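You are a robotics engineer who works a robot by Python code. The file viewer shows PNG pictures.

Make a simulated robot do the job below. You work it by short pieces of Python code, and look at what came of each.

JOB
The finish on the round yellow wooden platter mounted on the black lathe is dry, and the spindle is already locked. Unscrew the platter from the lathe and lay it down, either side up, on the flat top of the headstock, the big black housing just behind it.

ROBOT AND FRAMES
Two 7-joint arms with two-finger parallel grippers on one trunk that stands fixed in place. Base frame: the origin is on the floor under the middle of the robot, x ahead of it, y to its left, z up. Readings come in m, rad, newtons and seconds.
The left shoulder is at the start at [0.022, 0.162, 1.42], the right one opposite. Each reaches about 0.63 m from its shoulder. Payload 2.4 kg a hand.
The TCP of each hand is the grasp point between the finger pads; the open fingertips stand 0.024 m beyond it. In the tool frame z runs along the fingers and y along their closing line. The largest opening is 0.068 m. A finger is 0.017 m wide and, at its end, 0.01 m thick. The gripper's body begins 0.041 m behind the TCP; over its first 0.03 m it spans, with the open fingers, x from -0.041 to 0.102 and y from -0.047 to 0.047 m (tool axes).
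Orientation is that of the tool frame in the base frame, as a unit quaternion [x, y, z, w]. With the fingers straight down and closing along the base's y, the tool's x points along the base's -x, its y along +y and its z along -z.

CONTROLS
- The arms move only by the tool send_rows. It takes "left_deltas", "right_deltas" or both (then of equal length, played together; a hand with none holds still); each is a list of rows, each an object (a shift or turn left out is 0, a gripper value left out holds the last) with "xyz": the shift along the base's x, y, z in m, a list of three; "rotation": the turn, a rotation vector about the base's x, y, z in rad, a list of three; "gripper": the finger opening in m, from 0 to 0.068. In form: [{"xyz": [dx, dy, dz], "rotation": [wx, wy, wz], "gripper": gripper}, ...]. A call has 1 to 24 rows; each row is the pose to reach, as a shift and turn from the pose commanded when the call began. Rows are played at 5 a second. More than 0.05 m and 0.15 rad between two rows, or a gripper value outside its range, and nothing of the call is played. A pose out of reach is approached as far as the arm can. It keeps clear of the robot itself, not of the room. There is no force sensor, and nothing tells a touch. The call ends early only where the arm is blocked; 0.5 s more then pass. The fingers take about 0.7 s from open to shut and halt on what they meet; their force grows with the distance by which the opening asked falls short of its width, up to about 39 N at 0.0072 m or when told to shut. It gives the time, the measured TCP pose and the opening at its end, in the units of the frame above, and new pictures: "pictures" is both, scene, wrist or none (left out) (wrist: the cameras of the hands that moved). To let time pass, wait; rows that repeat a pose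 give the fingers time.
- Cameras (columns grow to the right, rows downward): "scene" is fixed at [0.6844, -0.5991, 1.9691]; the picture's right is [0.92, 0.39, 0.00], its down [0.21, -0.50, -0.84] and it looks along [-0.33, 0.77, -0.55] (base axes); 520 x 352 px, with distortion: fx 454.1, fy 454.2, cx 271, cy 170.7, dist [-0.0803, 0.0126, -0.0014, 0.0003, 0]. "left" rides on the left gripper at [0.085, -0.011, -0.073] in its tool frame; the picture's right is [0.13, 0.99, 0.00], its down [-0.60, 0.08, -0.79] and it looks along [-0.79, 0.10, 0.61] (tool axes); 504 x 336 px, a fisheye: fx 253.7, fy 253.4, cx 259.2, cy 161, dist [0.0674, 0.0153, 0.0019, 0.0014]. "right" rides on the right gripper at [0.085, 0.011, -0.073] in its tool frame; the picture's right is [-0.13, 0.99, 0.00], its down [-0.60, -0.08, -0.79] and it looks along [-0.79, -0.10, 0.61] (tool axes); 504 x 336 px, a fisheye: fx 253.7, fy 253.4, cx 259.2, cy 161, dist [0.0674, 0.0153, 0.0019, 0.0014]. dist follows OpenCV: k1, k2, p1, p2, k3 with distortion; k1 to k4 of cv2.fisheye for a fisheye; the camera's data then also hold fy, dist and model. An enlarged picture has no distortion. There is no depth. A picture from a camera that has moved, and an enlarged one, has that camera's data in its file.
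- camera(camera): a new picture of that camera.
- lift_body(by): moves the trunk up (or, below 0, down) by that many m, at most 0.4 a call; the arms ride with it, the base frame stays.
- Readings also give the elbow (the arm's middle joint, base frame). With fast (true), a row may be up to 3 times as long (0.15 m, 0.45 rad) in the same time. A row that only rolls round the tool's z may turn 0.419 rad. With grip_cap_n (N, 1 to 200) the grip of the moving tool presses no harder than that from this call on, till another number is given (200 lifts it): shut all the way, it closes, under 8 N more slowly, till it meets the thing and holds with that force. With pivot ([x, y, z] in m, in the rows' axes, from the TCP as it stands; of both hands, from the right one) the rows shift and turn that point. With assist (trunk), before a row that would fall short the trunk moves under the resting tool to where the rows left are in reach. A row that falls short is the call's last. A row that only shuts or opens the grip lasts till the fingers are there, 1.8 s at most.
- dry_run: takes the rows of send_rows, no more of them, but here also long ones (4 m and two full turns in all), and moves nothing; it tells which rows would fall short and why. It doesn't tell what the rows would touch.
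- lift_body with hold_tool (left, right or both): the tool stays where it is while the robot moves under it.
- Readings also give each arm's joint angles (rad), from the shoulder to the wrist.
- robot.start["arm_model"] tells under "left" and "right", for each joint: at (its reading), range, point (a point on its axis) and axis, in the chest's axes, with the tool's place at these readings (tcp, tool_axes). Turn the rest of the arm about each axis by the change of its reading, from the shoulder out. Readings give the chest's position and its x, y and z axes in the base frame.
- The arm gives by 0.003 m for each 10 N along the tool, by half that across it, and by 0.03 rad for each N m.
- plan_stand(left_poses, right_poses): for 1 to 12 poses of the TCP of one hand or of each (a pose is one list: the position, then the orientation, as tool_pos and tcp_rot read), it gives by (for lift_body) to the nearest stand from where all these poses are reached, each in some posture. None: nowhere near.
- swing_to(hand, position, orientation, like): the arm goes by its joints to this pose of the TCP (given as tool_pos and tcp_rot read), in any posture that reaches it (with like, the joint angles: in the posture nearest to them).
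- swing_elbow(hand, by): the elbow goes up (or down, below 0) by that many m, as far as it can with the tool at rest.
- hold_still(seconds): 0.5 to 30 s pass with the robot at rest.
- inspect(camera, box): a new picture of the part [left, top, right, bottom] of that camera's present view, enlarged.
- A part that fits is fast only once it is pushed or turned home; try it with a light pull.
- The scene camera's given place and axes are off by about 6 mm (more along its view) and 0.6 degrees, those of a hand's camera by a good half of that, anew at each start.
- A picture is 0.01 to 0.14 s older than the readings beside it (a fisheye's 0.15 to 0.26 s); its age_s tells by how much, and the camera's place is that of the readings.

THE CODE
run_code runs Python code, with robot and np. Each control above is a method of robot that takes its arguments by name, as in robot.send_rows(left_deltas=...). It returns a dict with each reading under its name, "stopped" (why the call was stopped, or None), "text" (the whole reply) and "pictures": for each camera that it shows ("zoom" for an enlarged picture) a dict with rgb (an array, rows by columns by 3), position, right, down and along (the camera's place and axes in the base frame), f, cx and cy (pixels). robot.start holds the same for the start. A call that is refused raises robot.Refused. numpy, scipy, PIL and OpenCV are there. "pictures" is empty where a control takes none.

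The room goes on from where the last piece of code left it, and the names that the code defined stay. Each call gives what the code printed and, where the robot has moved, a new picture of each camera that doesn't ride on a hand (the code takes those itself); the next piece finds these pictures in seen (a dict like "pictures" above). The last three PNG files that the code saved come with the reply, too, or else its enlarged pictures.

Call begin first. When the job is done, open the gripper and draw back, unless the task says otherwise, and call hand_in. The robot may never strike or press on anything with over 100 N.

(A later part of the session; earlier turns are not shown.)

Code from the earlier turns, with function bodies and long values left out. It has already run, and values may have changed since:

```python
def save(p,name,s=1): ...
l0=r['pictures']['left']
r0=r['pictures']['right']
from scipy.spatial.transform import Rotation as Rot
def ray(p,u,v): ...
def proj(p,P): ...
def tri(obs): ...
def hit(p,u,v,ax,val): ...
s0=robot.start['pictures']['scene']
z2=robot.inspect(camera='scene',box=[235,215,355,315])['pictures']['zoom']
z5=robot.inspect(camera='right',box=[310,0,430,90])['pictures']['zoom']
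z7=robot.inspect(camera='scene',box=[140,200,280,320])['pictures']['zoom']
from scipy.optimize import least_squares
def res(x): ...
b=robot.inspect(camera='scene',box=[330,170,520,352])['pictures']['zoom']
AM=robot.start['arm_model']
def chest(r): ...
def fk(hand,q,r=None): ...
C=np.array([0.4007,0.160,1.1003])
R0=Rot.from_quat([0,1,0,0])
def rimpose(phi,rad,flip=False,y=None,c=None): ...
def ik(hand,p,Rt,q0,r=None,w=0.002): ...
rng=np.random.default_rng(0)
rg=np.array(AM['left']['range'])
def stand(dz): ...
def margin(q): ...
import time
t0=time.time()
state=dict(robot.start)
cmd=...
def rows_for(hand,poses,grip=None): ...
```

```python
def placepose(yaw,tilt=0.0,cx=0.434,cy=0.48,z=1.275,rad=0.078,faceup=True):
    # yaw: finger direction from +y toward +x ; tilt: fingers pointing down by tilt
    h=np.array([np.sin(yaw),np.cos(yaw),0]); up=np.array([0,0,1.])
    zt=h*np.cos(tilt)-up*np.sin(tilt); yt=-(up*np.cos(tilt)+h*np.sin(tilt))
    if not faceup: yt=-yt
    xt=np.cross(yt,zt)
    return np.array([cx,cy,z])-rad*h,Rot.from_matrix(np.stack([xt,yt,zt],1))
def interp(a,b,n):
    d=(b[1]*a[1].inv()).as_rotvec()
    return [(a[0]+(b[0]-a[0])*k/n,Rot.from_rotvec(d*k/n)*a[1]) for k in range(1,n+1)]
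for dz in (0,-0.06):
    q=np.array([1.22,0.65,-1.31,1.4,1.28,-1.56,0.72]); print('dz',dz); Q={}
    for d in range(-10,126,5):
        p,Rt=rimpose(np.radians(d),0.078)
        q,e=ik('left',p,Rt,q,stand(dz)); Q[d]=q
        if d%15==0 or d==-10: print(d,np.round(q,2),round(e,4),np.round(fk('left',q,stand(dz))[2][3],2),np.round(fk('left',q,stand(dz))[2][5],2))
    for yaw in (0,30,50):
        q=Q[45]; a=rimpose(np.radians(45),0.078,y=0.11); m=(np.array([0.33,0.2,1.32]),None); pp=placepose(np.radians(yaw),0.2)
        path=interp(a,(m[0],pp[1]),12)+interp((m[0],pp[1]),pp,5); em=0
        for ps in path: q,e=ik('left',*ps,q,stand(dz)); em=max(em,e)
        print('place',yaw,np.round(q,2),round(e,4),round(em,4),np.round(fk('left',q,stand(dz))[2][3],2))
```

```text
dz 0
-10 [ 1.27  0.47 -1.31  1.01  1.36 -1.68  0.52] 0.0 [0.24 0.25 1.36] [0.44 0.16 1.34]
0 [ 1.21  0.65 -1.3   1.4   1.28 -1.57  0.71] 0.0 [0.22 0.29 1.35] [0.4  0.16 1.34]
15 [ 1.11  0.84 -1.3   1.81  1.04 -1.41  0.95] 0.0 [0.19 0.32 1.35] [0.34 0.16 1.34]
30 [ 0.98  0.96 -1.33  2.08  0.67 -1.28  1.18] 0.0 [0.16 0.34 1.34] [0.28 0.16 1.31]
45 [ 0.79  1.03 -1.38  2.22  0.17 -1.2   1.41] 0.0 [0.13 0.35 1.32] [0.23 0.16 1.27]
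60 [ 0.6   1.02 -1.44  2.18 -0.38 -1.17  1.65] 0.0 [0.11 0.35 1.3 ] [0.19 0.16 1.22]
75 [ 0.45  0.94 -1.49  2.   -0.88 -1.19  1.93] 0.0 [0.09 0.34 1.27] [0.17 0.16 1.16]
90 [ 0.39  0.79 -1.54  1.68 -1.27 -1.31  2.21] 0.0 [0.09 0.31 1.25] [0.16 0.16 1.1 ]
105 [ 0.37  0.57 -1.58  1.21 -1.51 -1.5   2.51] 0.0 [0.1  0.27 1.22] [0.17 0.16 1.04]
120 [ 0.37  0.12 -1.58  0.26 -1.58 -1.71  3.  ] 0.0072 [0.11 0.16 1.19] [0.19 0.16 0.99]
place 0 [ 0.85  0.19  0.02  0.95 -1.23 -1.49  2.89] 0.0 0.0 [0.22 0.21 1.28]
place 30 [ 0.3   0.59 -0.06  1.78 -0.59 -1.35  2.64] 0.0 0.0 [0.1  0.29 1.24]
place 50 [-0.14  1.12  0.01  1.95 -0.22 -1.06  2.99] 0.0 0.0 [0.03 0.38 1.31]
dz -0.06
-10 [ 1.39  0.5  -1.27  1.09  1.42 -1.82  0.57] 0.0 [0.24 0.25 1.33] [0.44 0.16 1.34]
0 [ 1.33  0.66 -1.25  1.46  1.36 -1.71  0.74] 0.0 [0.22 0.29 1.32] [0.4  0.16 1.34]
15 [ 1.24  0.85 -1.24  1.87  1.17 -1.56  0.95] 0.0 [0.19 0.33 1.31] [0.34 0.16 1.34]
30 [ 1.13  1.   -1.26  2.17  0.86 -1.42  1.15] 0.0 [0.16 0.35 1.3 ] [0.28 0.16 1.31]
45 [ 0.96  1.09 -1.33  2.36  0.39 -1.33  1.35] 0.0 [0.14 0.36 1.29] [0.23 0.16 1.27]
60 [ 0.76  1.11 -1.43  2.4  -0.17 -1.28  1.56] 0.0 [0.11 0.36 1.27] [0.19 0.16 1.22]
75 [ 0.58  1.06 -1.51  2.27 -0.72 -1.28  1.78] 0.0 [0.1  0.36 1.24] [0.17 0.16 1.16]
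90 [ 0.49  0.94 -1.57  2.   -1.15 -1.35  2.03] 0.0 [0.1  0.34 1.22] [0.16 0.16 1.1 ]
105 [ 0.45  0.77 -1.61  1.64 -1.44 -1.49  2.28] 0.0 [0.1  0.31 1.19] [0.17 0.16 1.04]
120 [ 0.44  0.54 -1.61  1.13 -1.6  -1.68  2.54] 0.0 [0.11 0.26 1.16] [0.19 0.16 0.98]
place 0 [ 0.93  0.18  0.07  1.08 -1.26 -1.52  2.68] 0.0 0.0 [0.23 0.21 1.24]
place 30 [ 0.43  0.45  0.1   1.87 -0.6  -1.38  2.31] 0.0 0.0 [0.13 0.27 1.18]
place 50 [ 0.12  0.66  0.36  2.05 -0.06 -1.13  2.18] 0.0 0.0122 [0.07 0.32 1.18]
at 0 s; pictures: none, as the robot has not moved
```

```python
def segd(P,a,b):
    a=np.array(a,float);b=np.array(b,float); t=np.clip((P-a)@(b-a)/((b-a)@(b-a)),0,1)
    return np.linalg.norm(P-(a+np.outer(t,b-a)),axis=1)
def boxd(P,lo,hi): return np.linalg.norm(np.maximum(np.maximum(np.array(lo)-P,P-np.array(hi)),0),axis=1)
OB={'lamparm':lambda P:segd(P,[0.386,-0.152,1.38],[0.55,0.311,1.622])-0.02,
    'lamparm2':lambda P:segd(P,[0.624,0.505,1.244],[0.55,0.311,1.622])-0.02,
    'shade':lambda P:segd(P,[0.315,-0.18,1.40],[0.322,-0.11,1.345])-0.065,
    'handle':lambda P:np.minimum(segd(P,[0.303,0.417,1.30],[0.303,0.75,1.30]),segd(P,[0.303,0.417,1.30],[0.303,0.417,1.15]))-0.009,
    'ctrl':lambda P:boxd(P,[0.04,0.355,0.98],[0.225,0.46,1.15]),
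    'head':lambda P:boxd(P,[0.28,0.365,0.3],[0.53,0.87,1.243]),
    'platter':lambda P:np.hypot(np.maximum(np.hypot(P[:,0]-0.40,P[:,2]-1.10)-0.095,0),np.maximum(np.abs(P[:,1]-0.26)-0.11,0))}
def bodypts(hand,q,r=None):
    t,R,J=fk(hand,q,r); P=[];rad=[]
    for a,b,rr in ((J[1],J[3],0.055),(J[3],J[5],0.048),(J[5],t-R[:,2]*0.08,0.045)):
        for s in np.linspace(0,1,6): P.append(a+(b-a)*s); rad.append(rr)
    for x in (-0.041,0.03,0.102):
        for y in (-0.047,0.047):
            for z in (-0.041,-0.09): P.append(t+R@[x,y,z]); rad.append(0)
    for y in (-0.045,0.045): P.append(t+R@[0,y,0.024]); rad.append(0.005)
    return np.array(P),np.array(rad)
def clear(q,r=None,hand='left',other=None):
    P,rad=bodypts(hand,q,r); o={k:float(np.min(f(P)-rad)) for k,f in OB.items()}
    if other is not None:
        P2,r2=other; o['other']=float(np.min(np.linalg.norm(P[:,None]-P2[None],axis=2)-rad[:,None]-r2[None]))
    return o
oth=bodypts('right',state['right_joint angles'])
qs=np.array(state['left_joint angles'])
def evalpath(qa,qb,verbose=False):
    m={}; ta=fk('left',qa)[0]; tb=fk('left',qb)[0]; dev=0
    for s in np.linspace(0,1,21):
        q=qa+(qb-qa)*s; t,R,J=fk('left',q); dev=max(dev,segd(t[None],ta,tb)[0])
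        for k,v in clear(q,other=oth).items(): m[k]=min(m.get(k,9),round(v,3))
        if verbose and round(s*20)%2==0: print(round(s,1),np.round(t,2),np.round(R[:,2],2),'wr',np.round(J[5],2),'el',np.round(J[3],2))
    return m,round(dev,3)
for tp,ph in (([0.33,0.25,1.38],20),([0.33,0.33,1.45],30),([0.36,0.2,1.29],10)):
    Rt=Rot.from_rotvec([0,-np.radians(ph),0])*R0
    qb,e=ik('left',np.array(tp),Rt,np.array([1.2,1.1,-1.3,1.8,1.04,-1.41,0.95]))
    print(tp,np.round(qb,2),e); print(evalpath(qs,qb,True))
```

```text
[0.33, 0.25, 1.38] [ 1.55  1.22 -1.03  2.02  1.54 -1.79  0.76] 1.708914904591852e-05
0.0 [0.17 0.22 1.57] [ 0.  0. -1.] wr [0.17 0.22 1.73] el [-0.    0.3   1.62]
0.1 [0.2  0.19 1.58] [ 0.25 -0.45 -0.86] wr [0.16 0.27 1.72] el [-0.02  0.32  1.59]
0.2 [0.22 0.19 1.62] [ 0.45 -0.76 -0.47] wr [0.15 0.31 1.69] el [-0.03  0.35  1.56]
0.3 [0.25 0.21 1.67] [ 0.58 -0.81  0.02] wr [0.15 0.35 1.67] el [-0.03  0.37  1.53]
0.4 [0.27 0.27 1.7 ] [ 0.68 -0.61  0.4 ] wr [0.16 0.37 1.63] el [-0.02  0.38  1.5 ]
0.5 [0.31 0.33 1.69] [ 0.79 -0.29  0.54] wr [0.17 0.38 1.6 ] el [-0.01  0.39  1.48]
0.6 [0.35 0.37 1.64] [ 0.91 -0.01  0.41] wr [0.2  0.37 1.58] el [0.01 0.4  1.45]
0.7 [0.38 0.37 1.57] [0.99 0.1  0.08] wr [0.22 0.36 1.56] el [0.04 0.4  1.44]
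0.8 [0.4  0.34 1.49] [ 0.94  0.05 -0.34] wr [0.24 0.33 1.54] el [0.07 0.4  1.43]
0.9 [0.38 0.29 1.42] [ 0.71 -0.03 -0.71] wr [0.26 0.29 1.54] el [0.1  0.39 1.43]
1.0 [0.33 0.25 1.38] [ 0.34  0.   -0.94] wr [0.27 0.25 1.54] el [0.13 0.38 1.43]
({'lamparm': 0.135, 'lamparm2': 0.121, 'shade': 0.246, 'handle': 0.098, 'ctrl': 0.22, 'head': 0.129, 'platter': 0.165, 'other': 0.093}, np.float64(0.236))
[0.33, 0.33, 1.45] [ 1.67  1.34 -0.9   1.78  1.53 -1.83  0.4 ] 2.51767478573689e-05
0.0 [0.17 0.22 1.57] [ 0.  0. -1.] wr [0.17 0.22 1.73] el [-0.    0.3   1.62]
0.1 [0.2  0.19 1.59] [ 0.29 -0.45 -0.85] wr [0.15 0.27 1.73] el [-0.02  0.32  1.59]
0.2 [0.22 0.19 1.64] [ 0.5  -0.75 -0.43] wr [0.13 0.31 1.71] el [-0.03  0.34  1.57]
0.3 [0.23 0.22 1.7 ] [ 0.62 -0.78  0.08] wr [0.13 0.35 1.69] el [-0.04  0.36  1.54]
0.4 [0.24 0.29 1.74] [ 0.68 -0.54  0.5 ] wr [0.13 0.38 1.66] el [-0.03  0.38  1.51]
0.5 [0.26 0.37 1.75] [ 0.73 -0.17  0.66] wr [0.14 0.4  1.64] el [-0.02  0.39  1.48]
0.6 [0.29 0.43 1.7 ] [0.82 0.17 0.54] wr [0.16 0.4  1.61] el [-0.01  0.4   1.46]
0.7 [0.33 0.45 1.63] [0.92 0.32 0.22] wr [0.18 0.4  1.6 ] el [0.02 0.4  1.45]
0.8 [0.36 0.43 1.56] [ 0.94  0.27 -0.2 ] wr [0.2  0.39 1.59] el [0.04 0.4  1.44]
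0.9 [0.36 0.38 1.49] [ 0.8   0.11 -0.58] wr [0.23 0.36 1.59] el [0.07 0.4  1.44]
1.0 [0.33 0.33 1.45] [ 0.5   0.   -0.87] wr [0.25 0.33 1.59] el [0.1  0.39 1.44]
({'lamparm': 0.174, 'lamparm2': 0.16, 'shade': 0.291, 'handle': 0.127, 'ctrl': 0.228, 'head': 0.181, 'platter': 0.234, 'other': 0.092}, np.float64(0.257))
[0.36, 0.2, 1.29] [ 1.39  0.99 -1.2   1.89  1.41 -1.7   0.85] 1.2902027536422325e-05
0.0 [0.17 0.22 1.57] [ 0.  0. -1.] wr [0.17 0.22 1.73] el [-0.    0.3   1.62]
0.1 [0.2  0.2  1.57] [ 0.23 -0.47 -0.85] wr [0.16 0.28 1.71] el [-0.01  0.33  1.59]
0.2 [0.24 0.2  1.61] [ 0.43 -0.77 -0.46] wr [0.16 0.33 1.68] el [-0.02  0.36  1.56]
0.3 [0.27 0.23 1.64] [ 0.59 -0.81  0.01] wr [0.17 0.37 1.64] el [-0.01  0.38  1.52]
0.4 [0.31 0.29 1.66] [ 0.71 -0.6   0.36] wr [0.19 0.39 1.6 ] el [-0.    0.39  1.49]
0.5 [0.36 0.34 1.63] [ 0.84 -0.29  0.45] wr [0.22 0.39 1.56] el [0.02 0.4  1.46]
0.6 [0.41 0.37 1.57] [ 0.96 -0.05  0.28] wr [0.25 0.38 1.52] el [0.04 0.4  1.43]
0.7 [0.44 0.35 1.48] [ 1.    0.03 -0.08] wr [0.28 0.35 1.49] el [0.07 0.4  1.41]
0.8 [0.45 0.3  1.39] [ 0.88 -0.03 -0.48] wr [0.3  0.31 1.47] el [0.11 0.39 1.4 ]
0.9 [0.42 0.24 1.33] [ 0.57 -0.09 -0.81] wr [0.32 0.26 1.46] el [0.14 0.37 1.4 ]
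1.0 [0.36 0.2  1.29] [ 0.17 -0.   -0.98] wr [0.33 0.2  1.45] el [0.17 0.35 1.4 ]
({'lamparm': 0.114, 'lamparm2': 0.078, 'shade': 0.199, 'handle': 0.074, 'ctrl': 0.182, 'head': 0.075, 'platter': 0.07, 'other': 0.103}, np.float64(0.253))
at 0 s; pictures: none, as the robot has not moved
```

```python
def upd(r,hand=None):
    global state
    state={**state,**{k:v for k,v in r.items() if k!='pictures'}}
    if hand: cmd[hand]=(np.array(r[hand+'_tool_pos']),Rot.from_quat(r[hand+'_tcp_rot']))
def brief(r,hand='left'):
    print('t',r['time'],'stopped',r['stopped'],'pos',np.array(r[hand+'_tool_pos']),'quat',np.array(r[hand+'_tcp_rot']),'gap',r[hand+'_finger_gap'],'q',np.round(r[hand+'_joint angles'],2),'elbow',np.round(r[hand+'_elbow'],3),'chest',np.round(r['chest position'],3))
Rt=Rot.from_rotvec([0,-np.radians(30),0])*R0
qb,e=ik('left',np.array([0.33,0.33,1.45]),Rt,np.array([1.2,1.1,-1.3,1.8,1.04,-1.41,0.95]))
qm=qs+(qb-qs)*0.62
t,R,J=fk('left',qm)
r=robot.swing_to(hand='left',position=[float(v) for v in t],orientation=[float(v) for v in Rot.from_matrix(R).as_quat()],like=[float(v) for v in qm])
print(r['text']); upd(r,'left'); print(np.round(qm,2))
print(evalpath(np.array(r['left_joint angles']),qb))
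```

```text
Traceback (most recent call last):
  File "code11", line 12, in <module>
    r=robot.swing_to(hand='left',position=[float(v) for v in t],orientation=[float(v) for v in Rot.from_matrix(R).as_quat()],like=[float(v) for v in qm])
Refused: it found no way there; nothing moved
at 0 s; pictures: scene
```

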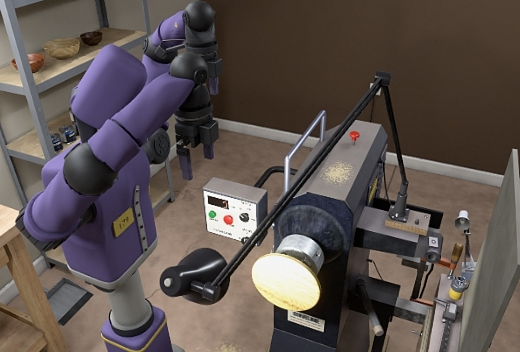

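```python
def steps(hand,poses,dl=0.03,da=0.1):
    out=[]; a=cmd[hand]
    for b in poses:
        n=int(max(1,np.ceil(max(np.linalg.norm(b[0]-a[0])/dl,(b[1]*a[1].inv()).magnitude()/da))))
        for ps in interp(a,b,n): out.append((ps[0],ps[1],b[2] if len(b)>2 else None))
        a=b
    return out
def play(hand,poses,pics=None,**kw):
    r=None
    for i in range(0,len(poses),24):
        ch=poses[i:i+24]; k=dict(kw); k[hand+'_deltas']=rows_for(hand,ch)
        if pics and i+24>=len(poses): k['pictures']=pics
        r=robot.send_rows(**k); upd(r)
        short=np.linalg.norm(np.array(r[hand+'_tool_pos'])-ch[-1][0])
        if r['stopped'] or 'short' in r['text']:
            print('!!',r['text']); upd(r,hand); return r
        cmd[hand]=(np.array(ch[-1][0]),ch[-1][1])
    return r
def move(hand,poses,dl=0.03,da=0.1,pics=None,**kw):
    r=play(hand,steps(hand,poses,dl,da),pics,**kw); brief(r,hand); return r
def dry(hand,poses):
    r=robot.dry_run(**{hand+'_deltas':rows_for(hand,poses)}); print(r['text']); return r
def sim(poses,hand='left',q=None):
    q=np.array(state[hand+'_joint angles']) if q is None else q; m={}; em=0
    for ps in steps(hand,poses,0.03,0.12):
        q,e=ik(hand,ps[0],ps[1],q,state); em=max(em,e)
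        for k,v in clear(q,state,hand).items(): m[k]=min(m.get(k,9),round(v,3))
    print('sim',np.round(q,2),round(em,4),m); return q
A=(np.array([0.30,0.38,1.56]),Rot.from_rotvec([0,-np.radians(50),0])*R0)
dry('left',[A]); qa=sim([A])
print(evalpath(qa,qb,True))
```

```text
every row is in reach
sim [ 0.35  1.89  0.44  1.58 -1.3   1.46 -3.  ] 0.0 {'lamparm': 0.206, 'lamparm2': 0.217, 'shade': 0.291, 'handle': 0.222, 'ctrl': 0.268, 'head': 0.276, 'platter': 0.345}
0.0 [0.3  0.38 1.56] [ 0.77  0.   -0.64] wr [0.17 0.38 1.67] el [0.02 0.39 1.51]
0.1 [0.32 0.34 1.59] [ 0.88 -0.31 -0.35] wr [0.17 0.39 1.65] el [0.01 0.39 1.49]
0.2 [0.32 0.32 1.64] [ 0.88 -0.48  0.04] wr [0.17 0.4  1.64] el [0.01 0.4  1.48]
0.3 [0.31 0.34 1.69] [ 0.8  -0.44  0.41] wr [0.17 0.41 1.62] el [0.02 0.4  1.47]
0.4 [0.3  0.37 1.72] [ 0.73 -0.21  0.65] wr [0.18 0.41 1.61] el [0.02 0.4  1.45]
0.5 [0.31 0.42 1.71] [0.73 0.09 0.68] wr [0.19 0.41 1.6 ] el [0.03 0.4  1.44]
0.6 [0.34 0.45 1.67] [0.8  0.33 0.5 ] wr [0.2  0.4  1.59] el [0.04 0.4  1.44]
0.7 [0.36 0.46 1.61] [0.89 0.42 0.17] wr [0.22 0.39 1.59] el [0.06 0.4  1.43]
0.8 [0.38 0.43 1.55] [ 0.91  0.34 -0.23] wr [0.23 0.37 1.59] el [0.07 0.4  1.43]
0.9 [0.37 0.38 1.49] [ 0.79  0.16 -0.6 ] wr [0.24 0.35 1.59] el [0.08 0.39 1.44]
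1.0 [0.33 0.33 1.45] [ 0.5   0.   -0.87] wr [0.25 0.33 1.59] el [0.1  0.39 1.44]
({'lamparm': 0.169, 'lamparm2': 0.145, 'shade': 0.291, 'handle': 0.127, 'ctrl': 0.225, 'head': 0.181, 'platter': 0.234, 'other': 0.189}, np.float64(0.159))
at 0 s; pictures: scene
```

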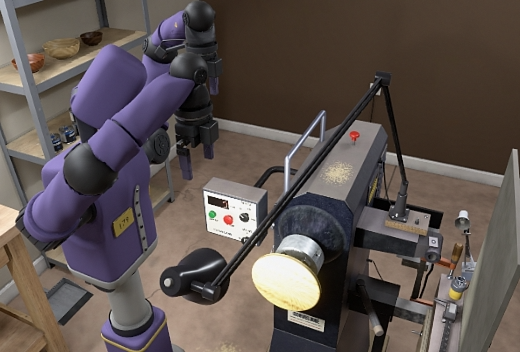

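```python
r=move('left',[A]); print(r['text'])
l1=robot.camera(camera='left')['pictures']['left']; save(l1,'l.png',2)
print(evalpath(np.array(r['left_joint angles']),qb))
```

```text
t 2.4 stopped None pos [0.3001 0.3798 1.559 ] quat [-0.001  0.907  0.003  0.422] gap 0.0681 q [ 0.37  1.9   0.44  1.6  -1.3   1.47 -2.98] elbow [0.013 0.388 1.508] chest [0.006 0.003 1.419]
time: 2.4
left_tool_pos: [0.3001, 0.3798, 1.559]
left_tcp_rot: [-0.001, 0.907, 0.003, 0.422]
left_finger_gap: 0.0681
left_joint angles: [0.367, 1.895, 0.44, 1.597, -1.297, 1.47, -2.981]
left_elbow: [0.0134, 0.3878, 1.5084]
right_tool_pos: [0.2778, 0.0041, 1.5338]
right_tcp_rot: [0.0, 1.0, 0.0, -0.001]
right_finger_gap: 0.068
right_joint angles: [2.365, 0.159, -1.475, 1.187, -0.874, 2.011, -1.911]
right_elbow: [0.1928, -0.1755, 1.5895]
left joints allow a turn about the tool's z of: [0.0, -6.283]
trunk travel left (down, up): [-0.633, 0.217]
chest position: [0.0062, 0.0026, 1.4191]
chest axes: [[0.9999, 0.0, -0.0103], [0.0, 1.0, -0.0023], [0.0103, 0.0023, 0.9999]]
({'lamparm': 0.169, 'lamparm2': 0.145, 'shade': 0.291, 'handle': 0.127, 'ctrl': 0.226, 'head': 0.181, 'platter': 0.234, 'other': 0.189}, np.float64(0.158))
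at 2 s; pictures: scene, l.png
```

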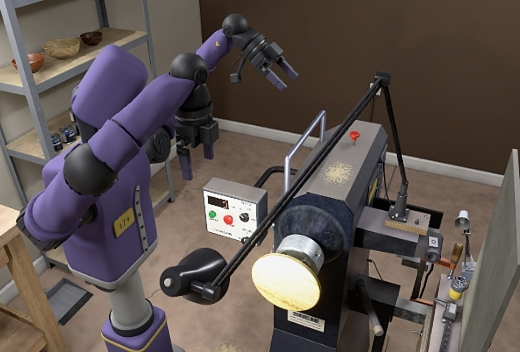

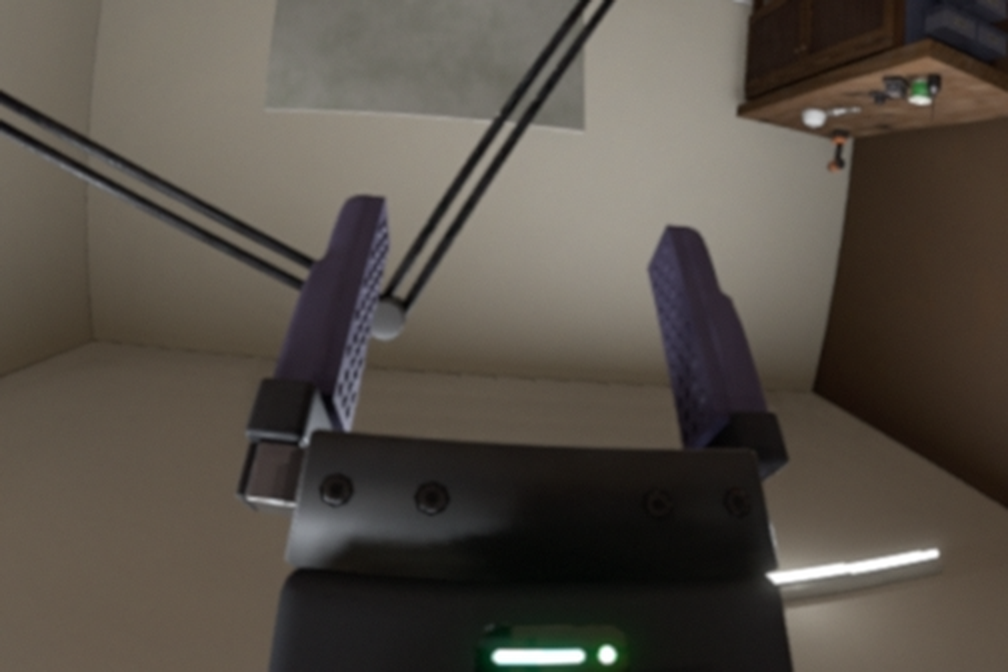

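```python
print('lamp elbow',tri([(s0,383,77),(r0,1003/2,615/2),(l1,388/2,318/2)]))
t,R,J=fk('left',qb)
try:
    r=robot.swing_to(hand='left',position=[0.33,0.33,1.45],orientation=[float(v) for v in Rt.as_quat()],like=[float(v) for v in qb])
    print(r['text']); upd(r,'left')
except robot.Refused as e: print('refused',e)
```

```text
lamp elbow (array([0.5499, 0.3116, 1.6231]), [0.0029, 0.0003, 0.0027])
time: 6.9
left_tool_pos: [0.3297, 0.3312, 1.4509]
left_tcp_rot: [0.001, 0.966, -0.002, 0.26]
left_finger_gap: 0.0681
left_joint angles: [1.59, 1.337, -0.801, 1.812, 1.52, -1.855, 0.422]
left_elbow: [0.0954, 0.3907, 1.4425]
right_tool_pos: [0.2774, 0.0048, 1.5343]
right_tcp_rot: [0.0, 1.0, 0.0, -0.001]
right_finger_gap: 0.068
right_joint angles: [2.361, 0.159, -1.471, 1.197, -0.874, 2.005, -1.902]
right_elbow: [0.1876, -0.1731, 1.5942]
trunk travel left (down, up): [-0.633, 0.217]
chest position: [0.0063, 0.0028, 1.4219]
chest axes: [[0.9999, 0.0, -0.0106], [0.0, 1.0, -0.0022], [0.0106, 0.0022, 0.9999]]
at 7 s; pictures: scene
```

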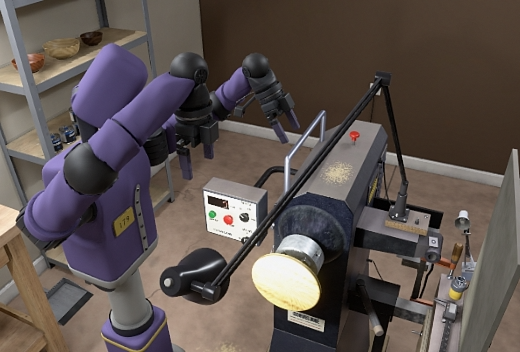

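```python
print(proj(z2,[[0.4007,0.1542+d,1.1003] for d in (0,0.005,0.01,0.015)])*2)
V1=(np.array([0.305,0.175,1.28]),Rot.from_rotvec([0,-np.radians(12),0])*R0)
mid=(np.array([0.32,0.2,1.37]),Rot.from_rotvec([0,-np.radians(20),0])*R0)
d=dry('left',[mid,V1]); sim([mid,V1])
if 'every row' in d['text']:
    r=move('left',[mid,V1])
    v1=robot.camera(camera='left')['pictures']['left']; save(v1,'l.png',2)
    uv=proj(v1,C)[0]; print(uv)
```

```text
[[443.4741 481.6013]
 [448.5193 472.0742]
 [453.5309 462.6106]
 [458.5091 453.2099]]
every row is in reach
sim [ 1.26  1.05 -1.1   2.23  1.37 -1.73  1.1 ] 0.0 {'lamparm': 0.142, 'lamparm2': 0.206, 'shade': 0.174, 'handle': 0.116, 'ctrl': 0.184, 'head': 0.135, 'platter': 0.081}
t 9.4 stopped None pos [0.3057 0.1731 1.279 ] quat [0.001 0.994 0.001 0.105] gap 0.0681 q [ 1.26  1.05 -1.11  2.26  1.36 -1.73  1.13] elbow [0.157 0.357 1.389] chest [0.007 0.001 1.422]
[240.2271  49.8226]
at 9 s; pictures: scene, l.png
```

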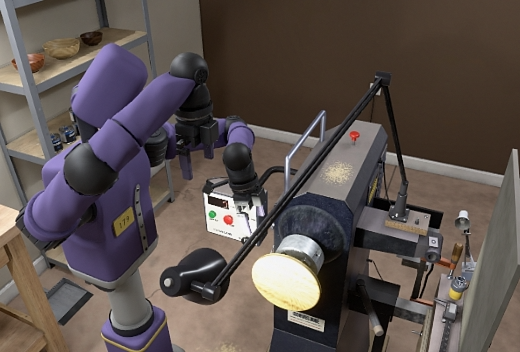

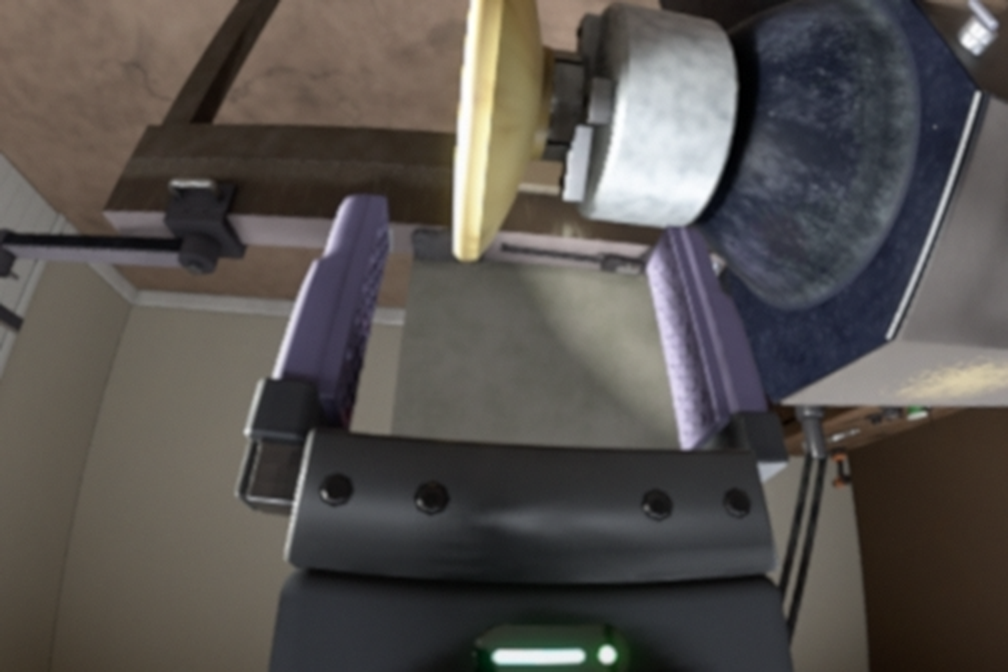

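```python
def zoom_at(cam,P,half,name=None,s=2):
    p=robot.camera(camera=cam)['pictures'][cam]; u,v=proj(p,P)[0]; H,W=p['rgb'].shape[:2]
    box=[int(max(0,u-half)),int(max(0,v-half)),int(min(W,u+half)),int(min(H,v+half))]
    z=robot.inspect(camera=cam,box=box)['pictures']['zoom']
    if name: save(z,name,s)
    return p,z
V2=(np.array([0.285,0.163,1.27]),Rot.from_rotvec([0,-np.radians(3),0])*R0)
d=dry('left',[V2]); sim([V2])
r=move('left',[V2])
v2,w2=zoom_at('left',C+[0,0.02,0],100,'a.png')
save(v2,'l.png',2)
print({a:b for a,b in w2.items() if a!='rgb'},w2['rgb'].shape)
```

```text
every row is in reach
sim [ 1.25  1.   -1.13  2.21  1.48 -1.79  1.15] 0.0 {'lamparm': 0.15, 'lamparm2': 0.289, 'shade': 0.162, 'handle': 0.109, 'ctrl': 0.18, 'head': 0.127, 'platter': 0.082}
t 10.2 stopped None pos [0.2861 0.1615 1.2691] quat [0.    1.    0.001 0.024] gap 0.0681 q [ 1.25  0.99 -1.13  2.23  1.48 -1.79  1.18] elbow [0.167 0.35  1.384] chest [0.007 0.001 1.422]
{'position': array([0.1965, 0.15  , 1.3372]), 'right': array([-0.1277,  0.9918, -0.0057]), 'down': array([0.5645, 0.0774, 0.8218]), 'along': array([ 0.8155,  0.1018, -0.5697]), 'f': 545.5, 'cx': 241.3, 'cy': 414.8, 'age_s': 0.189} (504, 504, 3)
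at 10 s; pictures: scene, a.png, l.png
```

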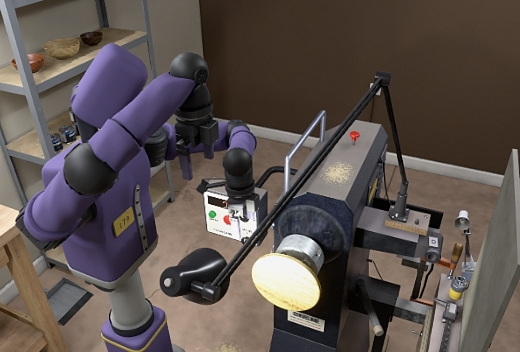

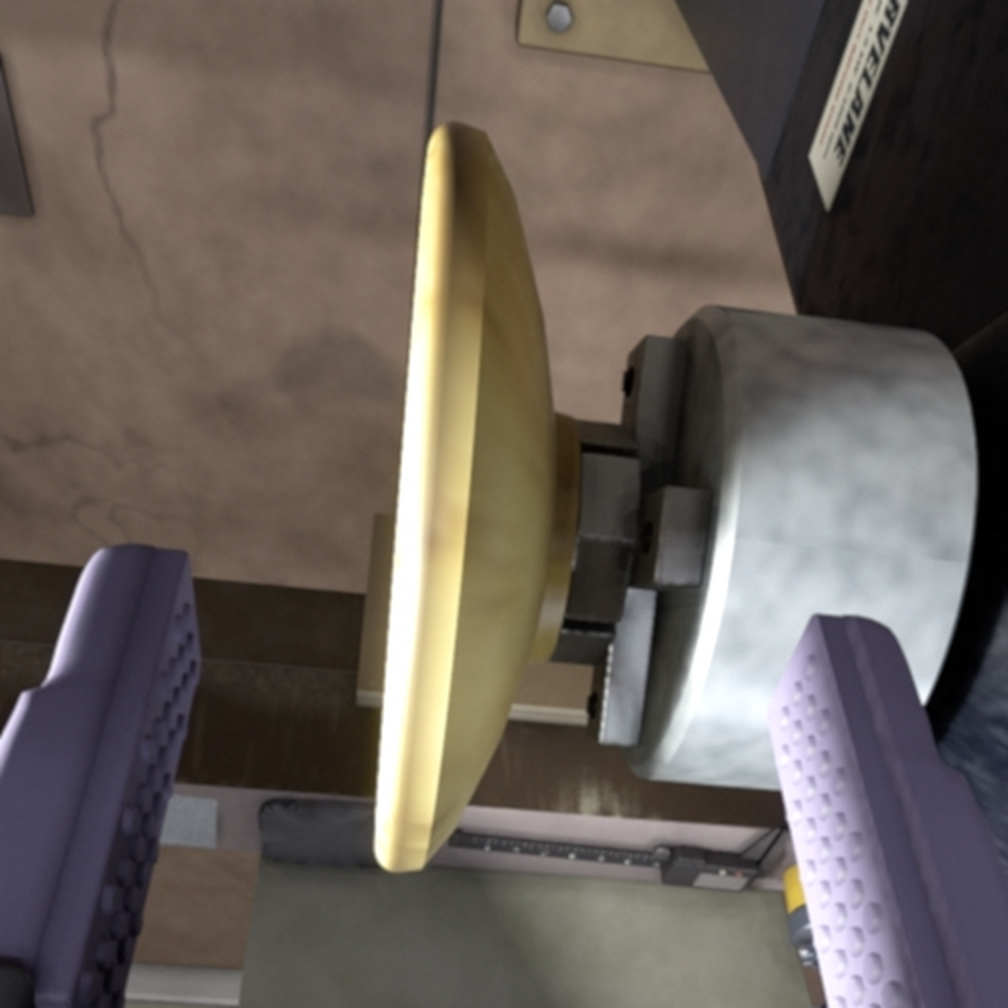

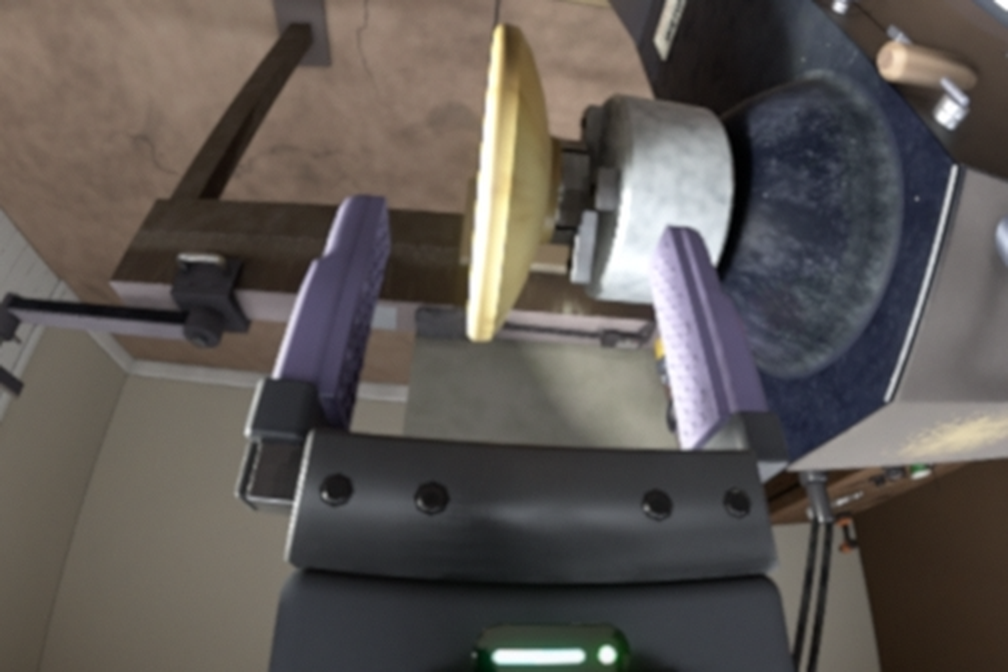

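```python
def tang(p,u,v):
    o,d=ray(p,u,v); d2=d[[0,2]]; n=np.array([-d2[1],d2[0]])/np.linalg.norm(d2)
    s=(C[[0,2]]-o[[0,2]])@d2/(d2@d2)
    return float((o[[0,2]]-C[[0,2]])@n),float(o[1]+s*d[1]),n
for uv in ((450,123),(400,871),(432,135),(376,858),(486,132),(424,865),(560,413),(575,418),(535,660),(550,659),(715,306),(650,778),(515,200),(535,280),(485,770),(510,712)):
    print(uv,tang(w2,uv[0]/2,uv[1]/2))
views={}
P0=rimpose(0,0.14)
d=dry('left',[(np.array([0.36,0.16,1.27]),R0),P0]+[rimpose(np.radians(a),0.14) for a in range(10,91,10)])
sim([(np.array([0.36,0.16,1.27]),R0),P0]+[rimpose(np.radians(a),0.14) for a in range(10,91,10)])
```

```text
(450, 123) (-0.09861122357591535, 0.15548885359281484, array([0.9247, 0.3808]))
(400, 871) (0.09039834529493816, 0.1588492260588772, array([0.5364, 0.844 ]))
(432, 135) (-0.09581292921955376, 0.15163706330325602, array([0.921 , 0.3895]))
(376, 858) (0.08733719663268971, 0.15206402767271152, array([0.545 , 0.8384]))
(486, 132) (-0.09788008405989346, 0.16388022369893207, array([0.9237, 0.3831]))
(424, 865) (0.088273937951143, 0.1653043280814061, array([0.5424, 0.8401]))
(560, 413) (-0.03810462269624252, 0.19163720810924936, array([0.8313, 0.5557]))
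(575, 418) (-0.037302330119891466, 0.19584861844758275, array([0.8299, 0.5579]))
(535, 660) (0.02836771830949776, 0.19263666594369205, array([0.6951, 0.7189]))
(550, 659) (0.027691120712073983, 0.19690437388013887, array([0.6967, 0.7174]))
(715, 306) (-0.06806883903396545, 0.22690568959949942, array([0.8814, 0.4724]))
(650, 778) (0.05887350456871346, 0.22834929698227213, array([0.621 , 0.7838]))
(515, 200) (-0.08517175657967709, 0.1726261864961298, array([0.9066, 0.4219]))
(535, 280) (-0.06864210372486472, 0.18021769929940518, array([0.8823, 0.4707]))
(485, 770) (0.060529631053428755, 0.18071689629622517, array([0.6168, 0.7871]))
(510, 712) (0.04360612825951871, 0.1866916792201035, array([0.659 , 0.7521]))
left hand would fall short: row 7, 8 (row 7: joint 4 at its end (1 is at the shoulder); short by 0.012 m and 0.087 rad; another posture of the arm reaches the last pose; with assist the robot looks for a place from which the rows are in reach)
sim [ 0.31  0.84 -1.68  1.78 -1.35 -1.5   2.2 ] 0.0022 {'lamparm': 0.073, 'lamparm2': 0.219, 'shade': 0.159, 'handle': 0.097, 'ctrl': 0.048, 'head': 0.105, 'platter': 0.013}
at 10 s; pictures: scene
```

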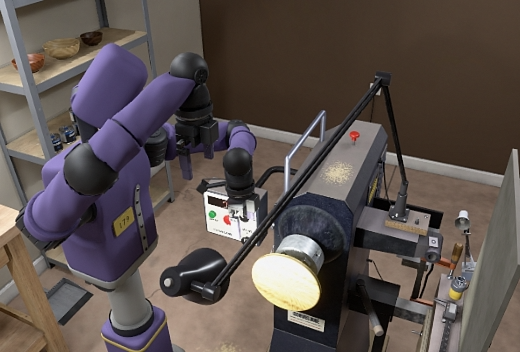

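```python
C=np.array([0.3975,0.169,1.0975])
def toolpose(r,hand='left'): return np.array(r[hand+'_tool_pos']),Rot.from_quat(r[hand+'_tcp_rot'])
tp,tR=toolpose(state)
for y in (-0.034,0.034):
    for x in (0.0085,-0.0085): print(x,y,proj(w2,tp+tR.apply([x,y,0.024]))*2)
views['v2']=(v2,w2,toolpose(state))
P0=rimpose(0,0.135)
path=[(np.array([0.35,0.169,1.26]),R0),P0]
d=dry('left',path)
if 'every row' in d['text']:
    r=move('left',path)
    p,z=zoom_at('left',C+[0,0.02,0.07],110,'a.png'); save(p,'l.png',2); views['a0']=(p,z,toolpose(r))
```

```text
0.0085 -0.034 [[183.2648 538.5127]]
-0.0085 -0.034 [[195.7491 653.7426]]
0.0085 0.034 [[791.3642 601.6623]]
-0.0085 0.034 [[744.1493 705.0333]]
every row is in reach
t 11.7 stopped None pos [0.3972 0.1683 1.2303] quat [ 0.001  1.     0.002 -0.002] gap 0.0681 q [ 1.27  0.7  -1.2   1.52  1.32 -1.73  0.76] elbow [0.215 0.298 1.373] chest [0.008 0.001 1.422]
at 12 s; pictures: scene, a.png, l.png
```

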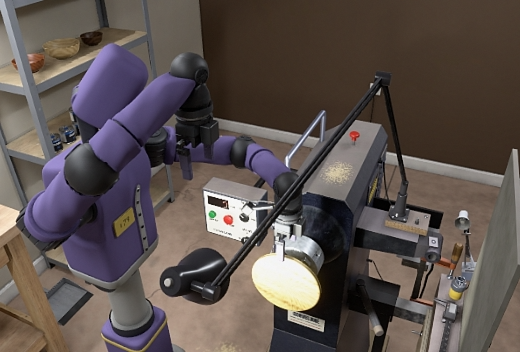

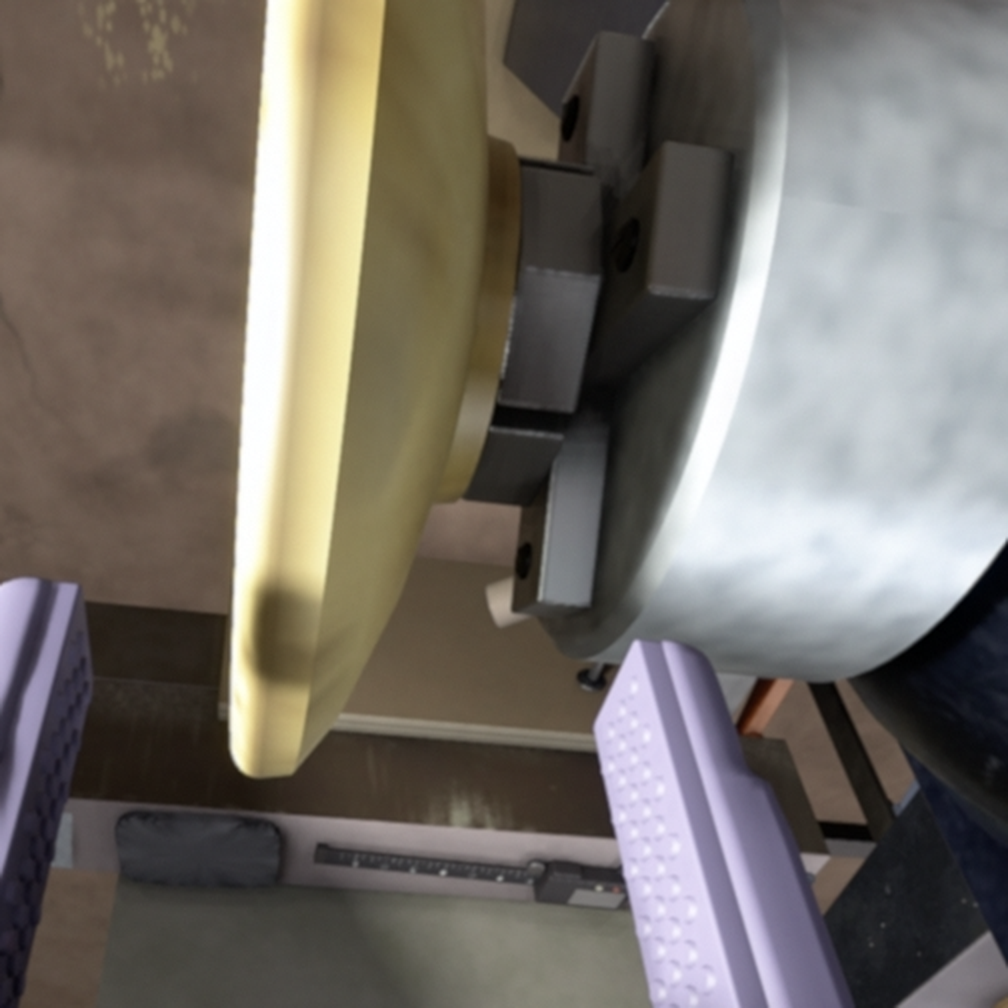

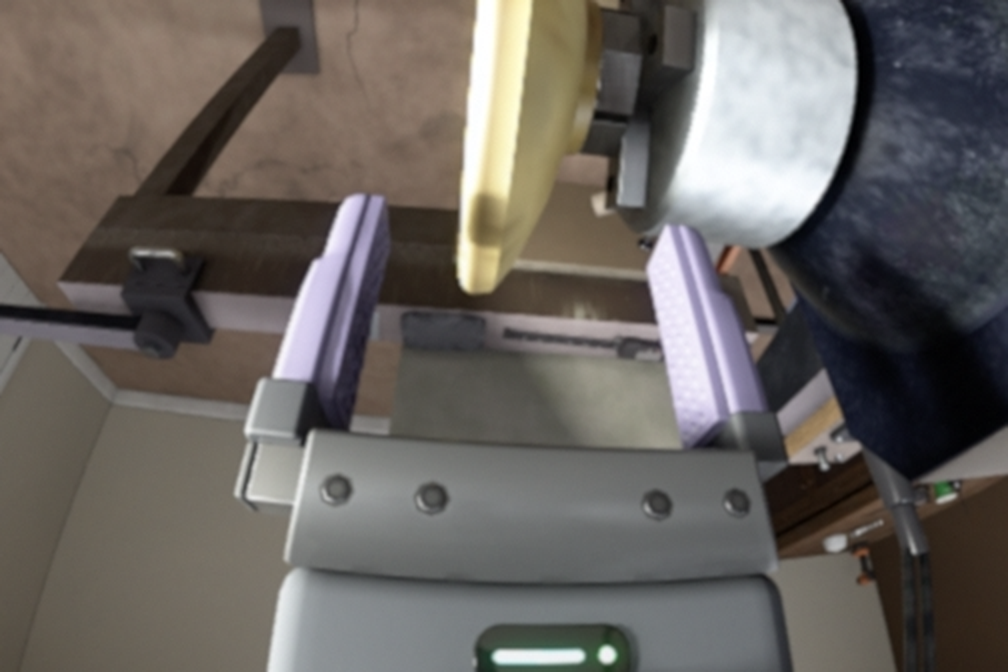

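```python
def arc(a0,a1,rad,y0,y1=None,step=5,grip=None):
    y1=y0 if y1 is None else y1
    n=int(max(1,np.ceil(abs(a1-a0)/step)))
    return [rimpose(np.radians(a0+(a1-a0)*k/n),rad,y=y0+(y1-y0)*k/n)+(grip,) for k in range(1,n+1)]
def shot(key,name):
    p=robot.camera(camera='left')['pictures']['left']
    z=robot.inspect(camera='left',box=[170,0,380,200])['pictures']['zoom']; save(z,name,2)
    views[key]=(p,z,toolpose(state))
d=dry('left',[rimpose(0,0.1,y=0.165)]+arc(0,90,0.1,0.165))
if 'every row' in d['text']:
    r=move('left',[rimpose(0,0.1,y=0.165)],dl=0.015); robot.hold_still(seconds=0.5); shot('b0','a.png')
    r=play('left',arc(0,45,0.1,0.165)); r=robot.hold_still(seconds=0.5); upd(r); brief(r); shot('b45','b.png')
    r=play('left',arc(45,90,0.1,0.165)); r=robot.hold_still(seconds=0.5); upd(r); brief(r); shot('b90','c.png')
```

```text
every row is in reach
t 12.6 stopped None pos [0.3972 0.1631 1.1961] quat [0.    1.    0.003 0.001] gap 0.0681 q [ 1.23  0.69 -1.27  1.49  1.29 -1.62  0.76] elbow [0.214 0.294 1.362] chest [0.008 0.002 1.422]
t 15.9 stopped None pos [0.3263 0.1638 1.1677] quat [-0.003  0.925  0.002  0.381] gap 0.0681 q [ 0.78  1.09 -1.39  2.34  0.16 -1.27  1.44] elbow [0.117 0.36  1.33 ] chest [0.006 0.002 1.422]
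t 18.6 stopped None pos [0.2986 0.162  1.0975] quat [-0.001  0.708  0.001  0.706] gap 0.0681 q [ 0.34  0.82 -1.58  1.73 -1.31 -1.39  2.21] elbow [0.079 0.317 1.246] chest [0.006 0.001 1.419]
at 19 s; pictures: scene, a.png, b.png, c.png
```

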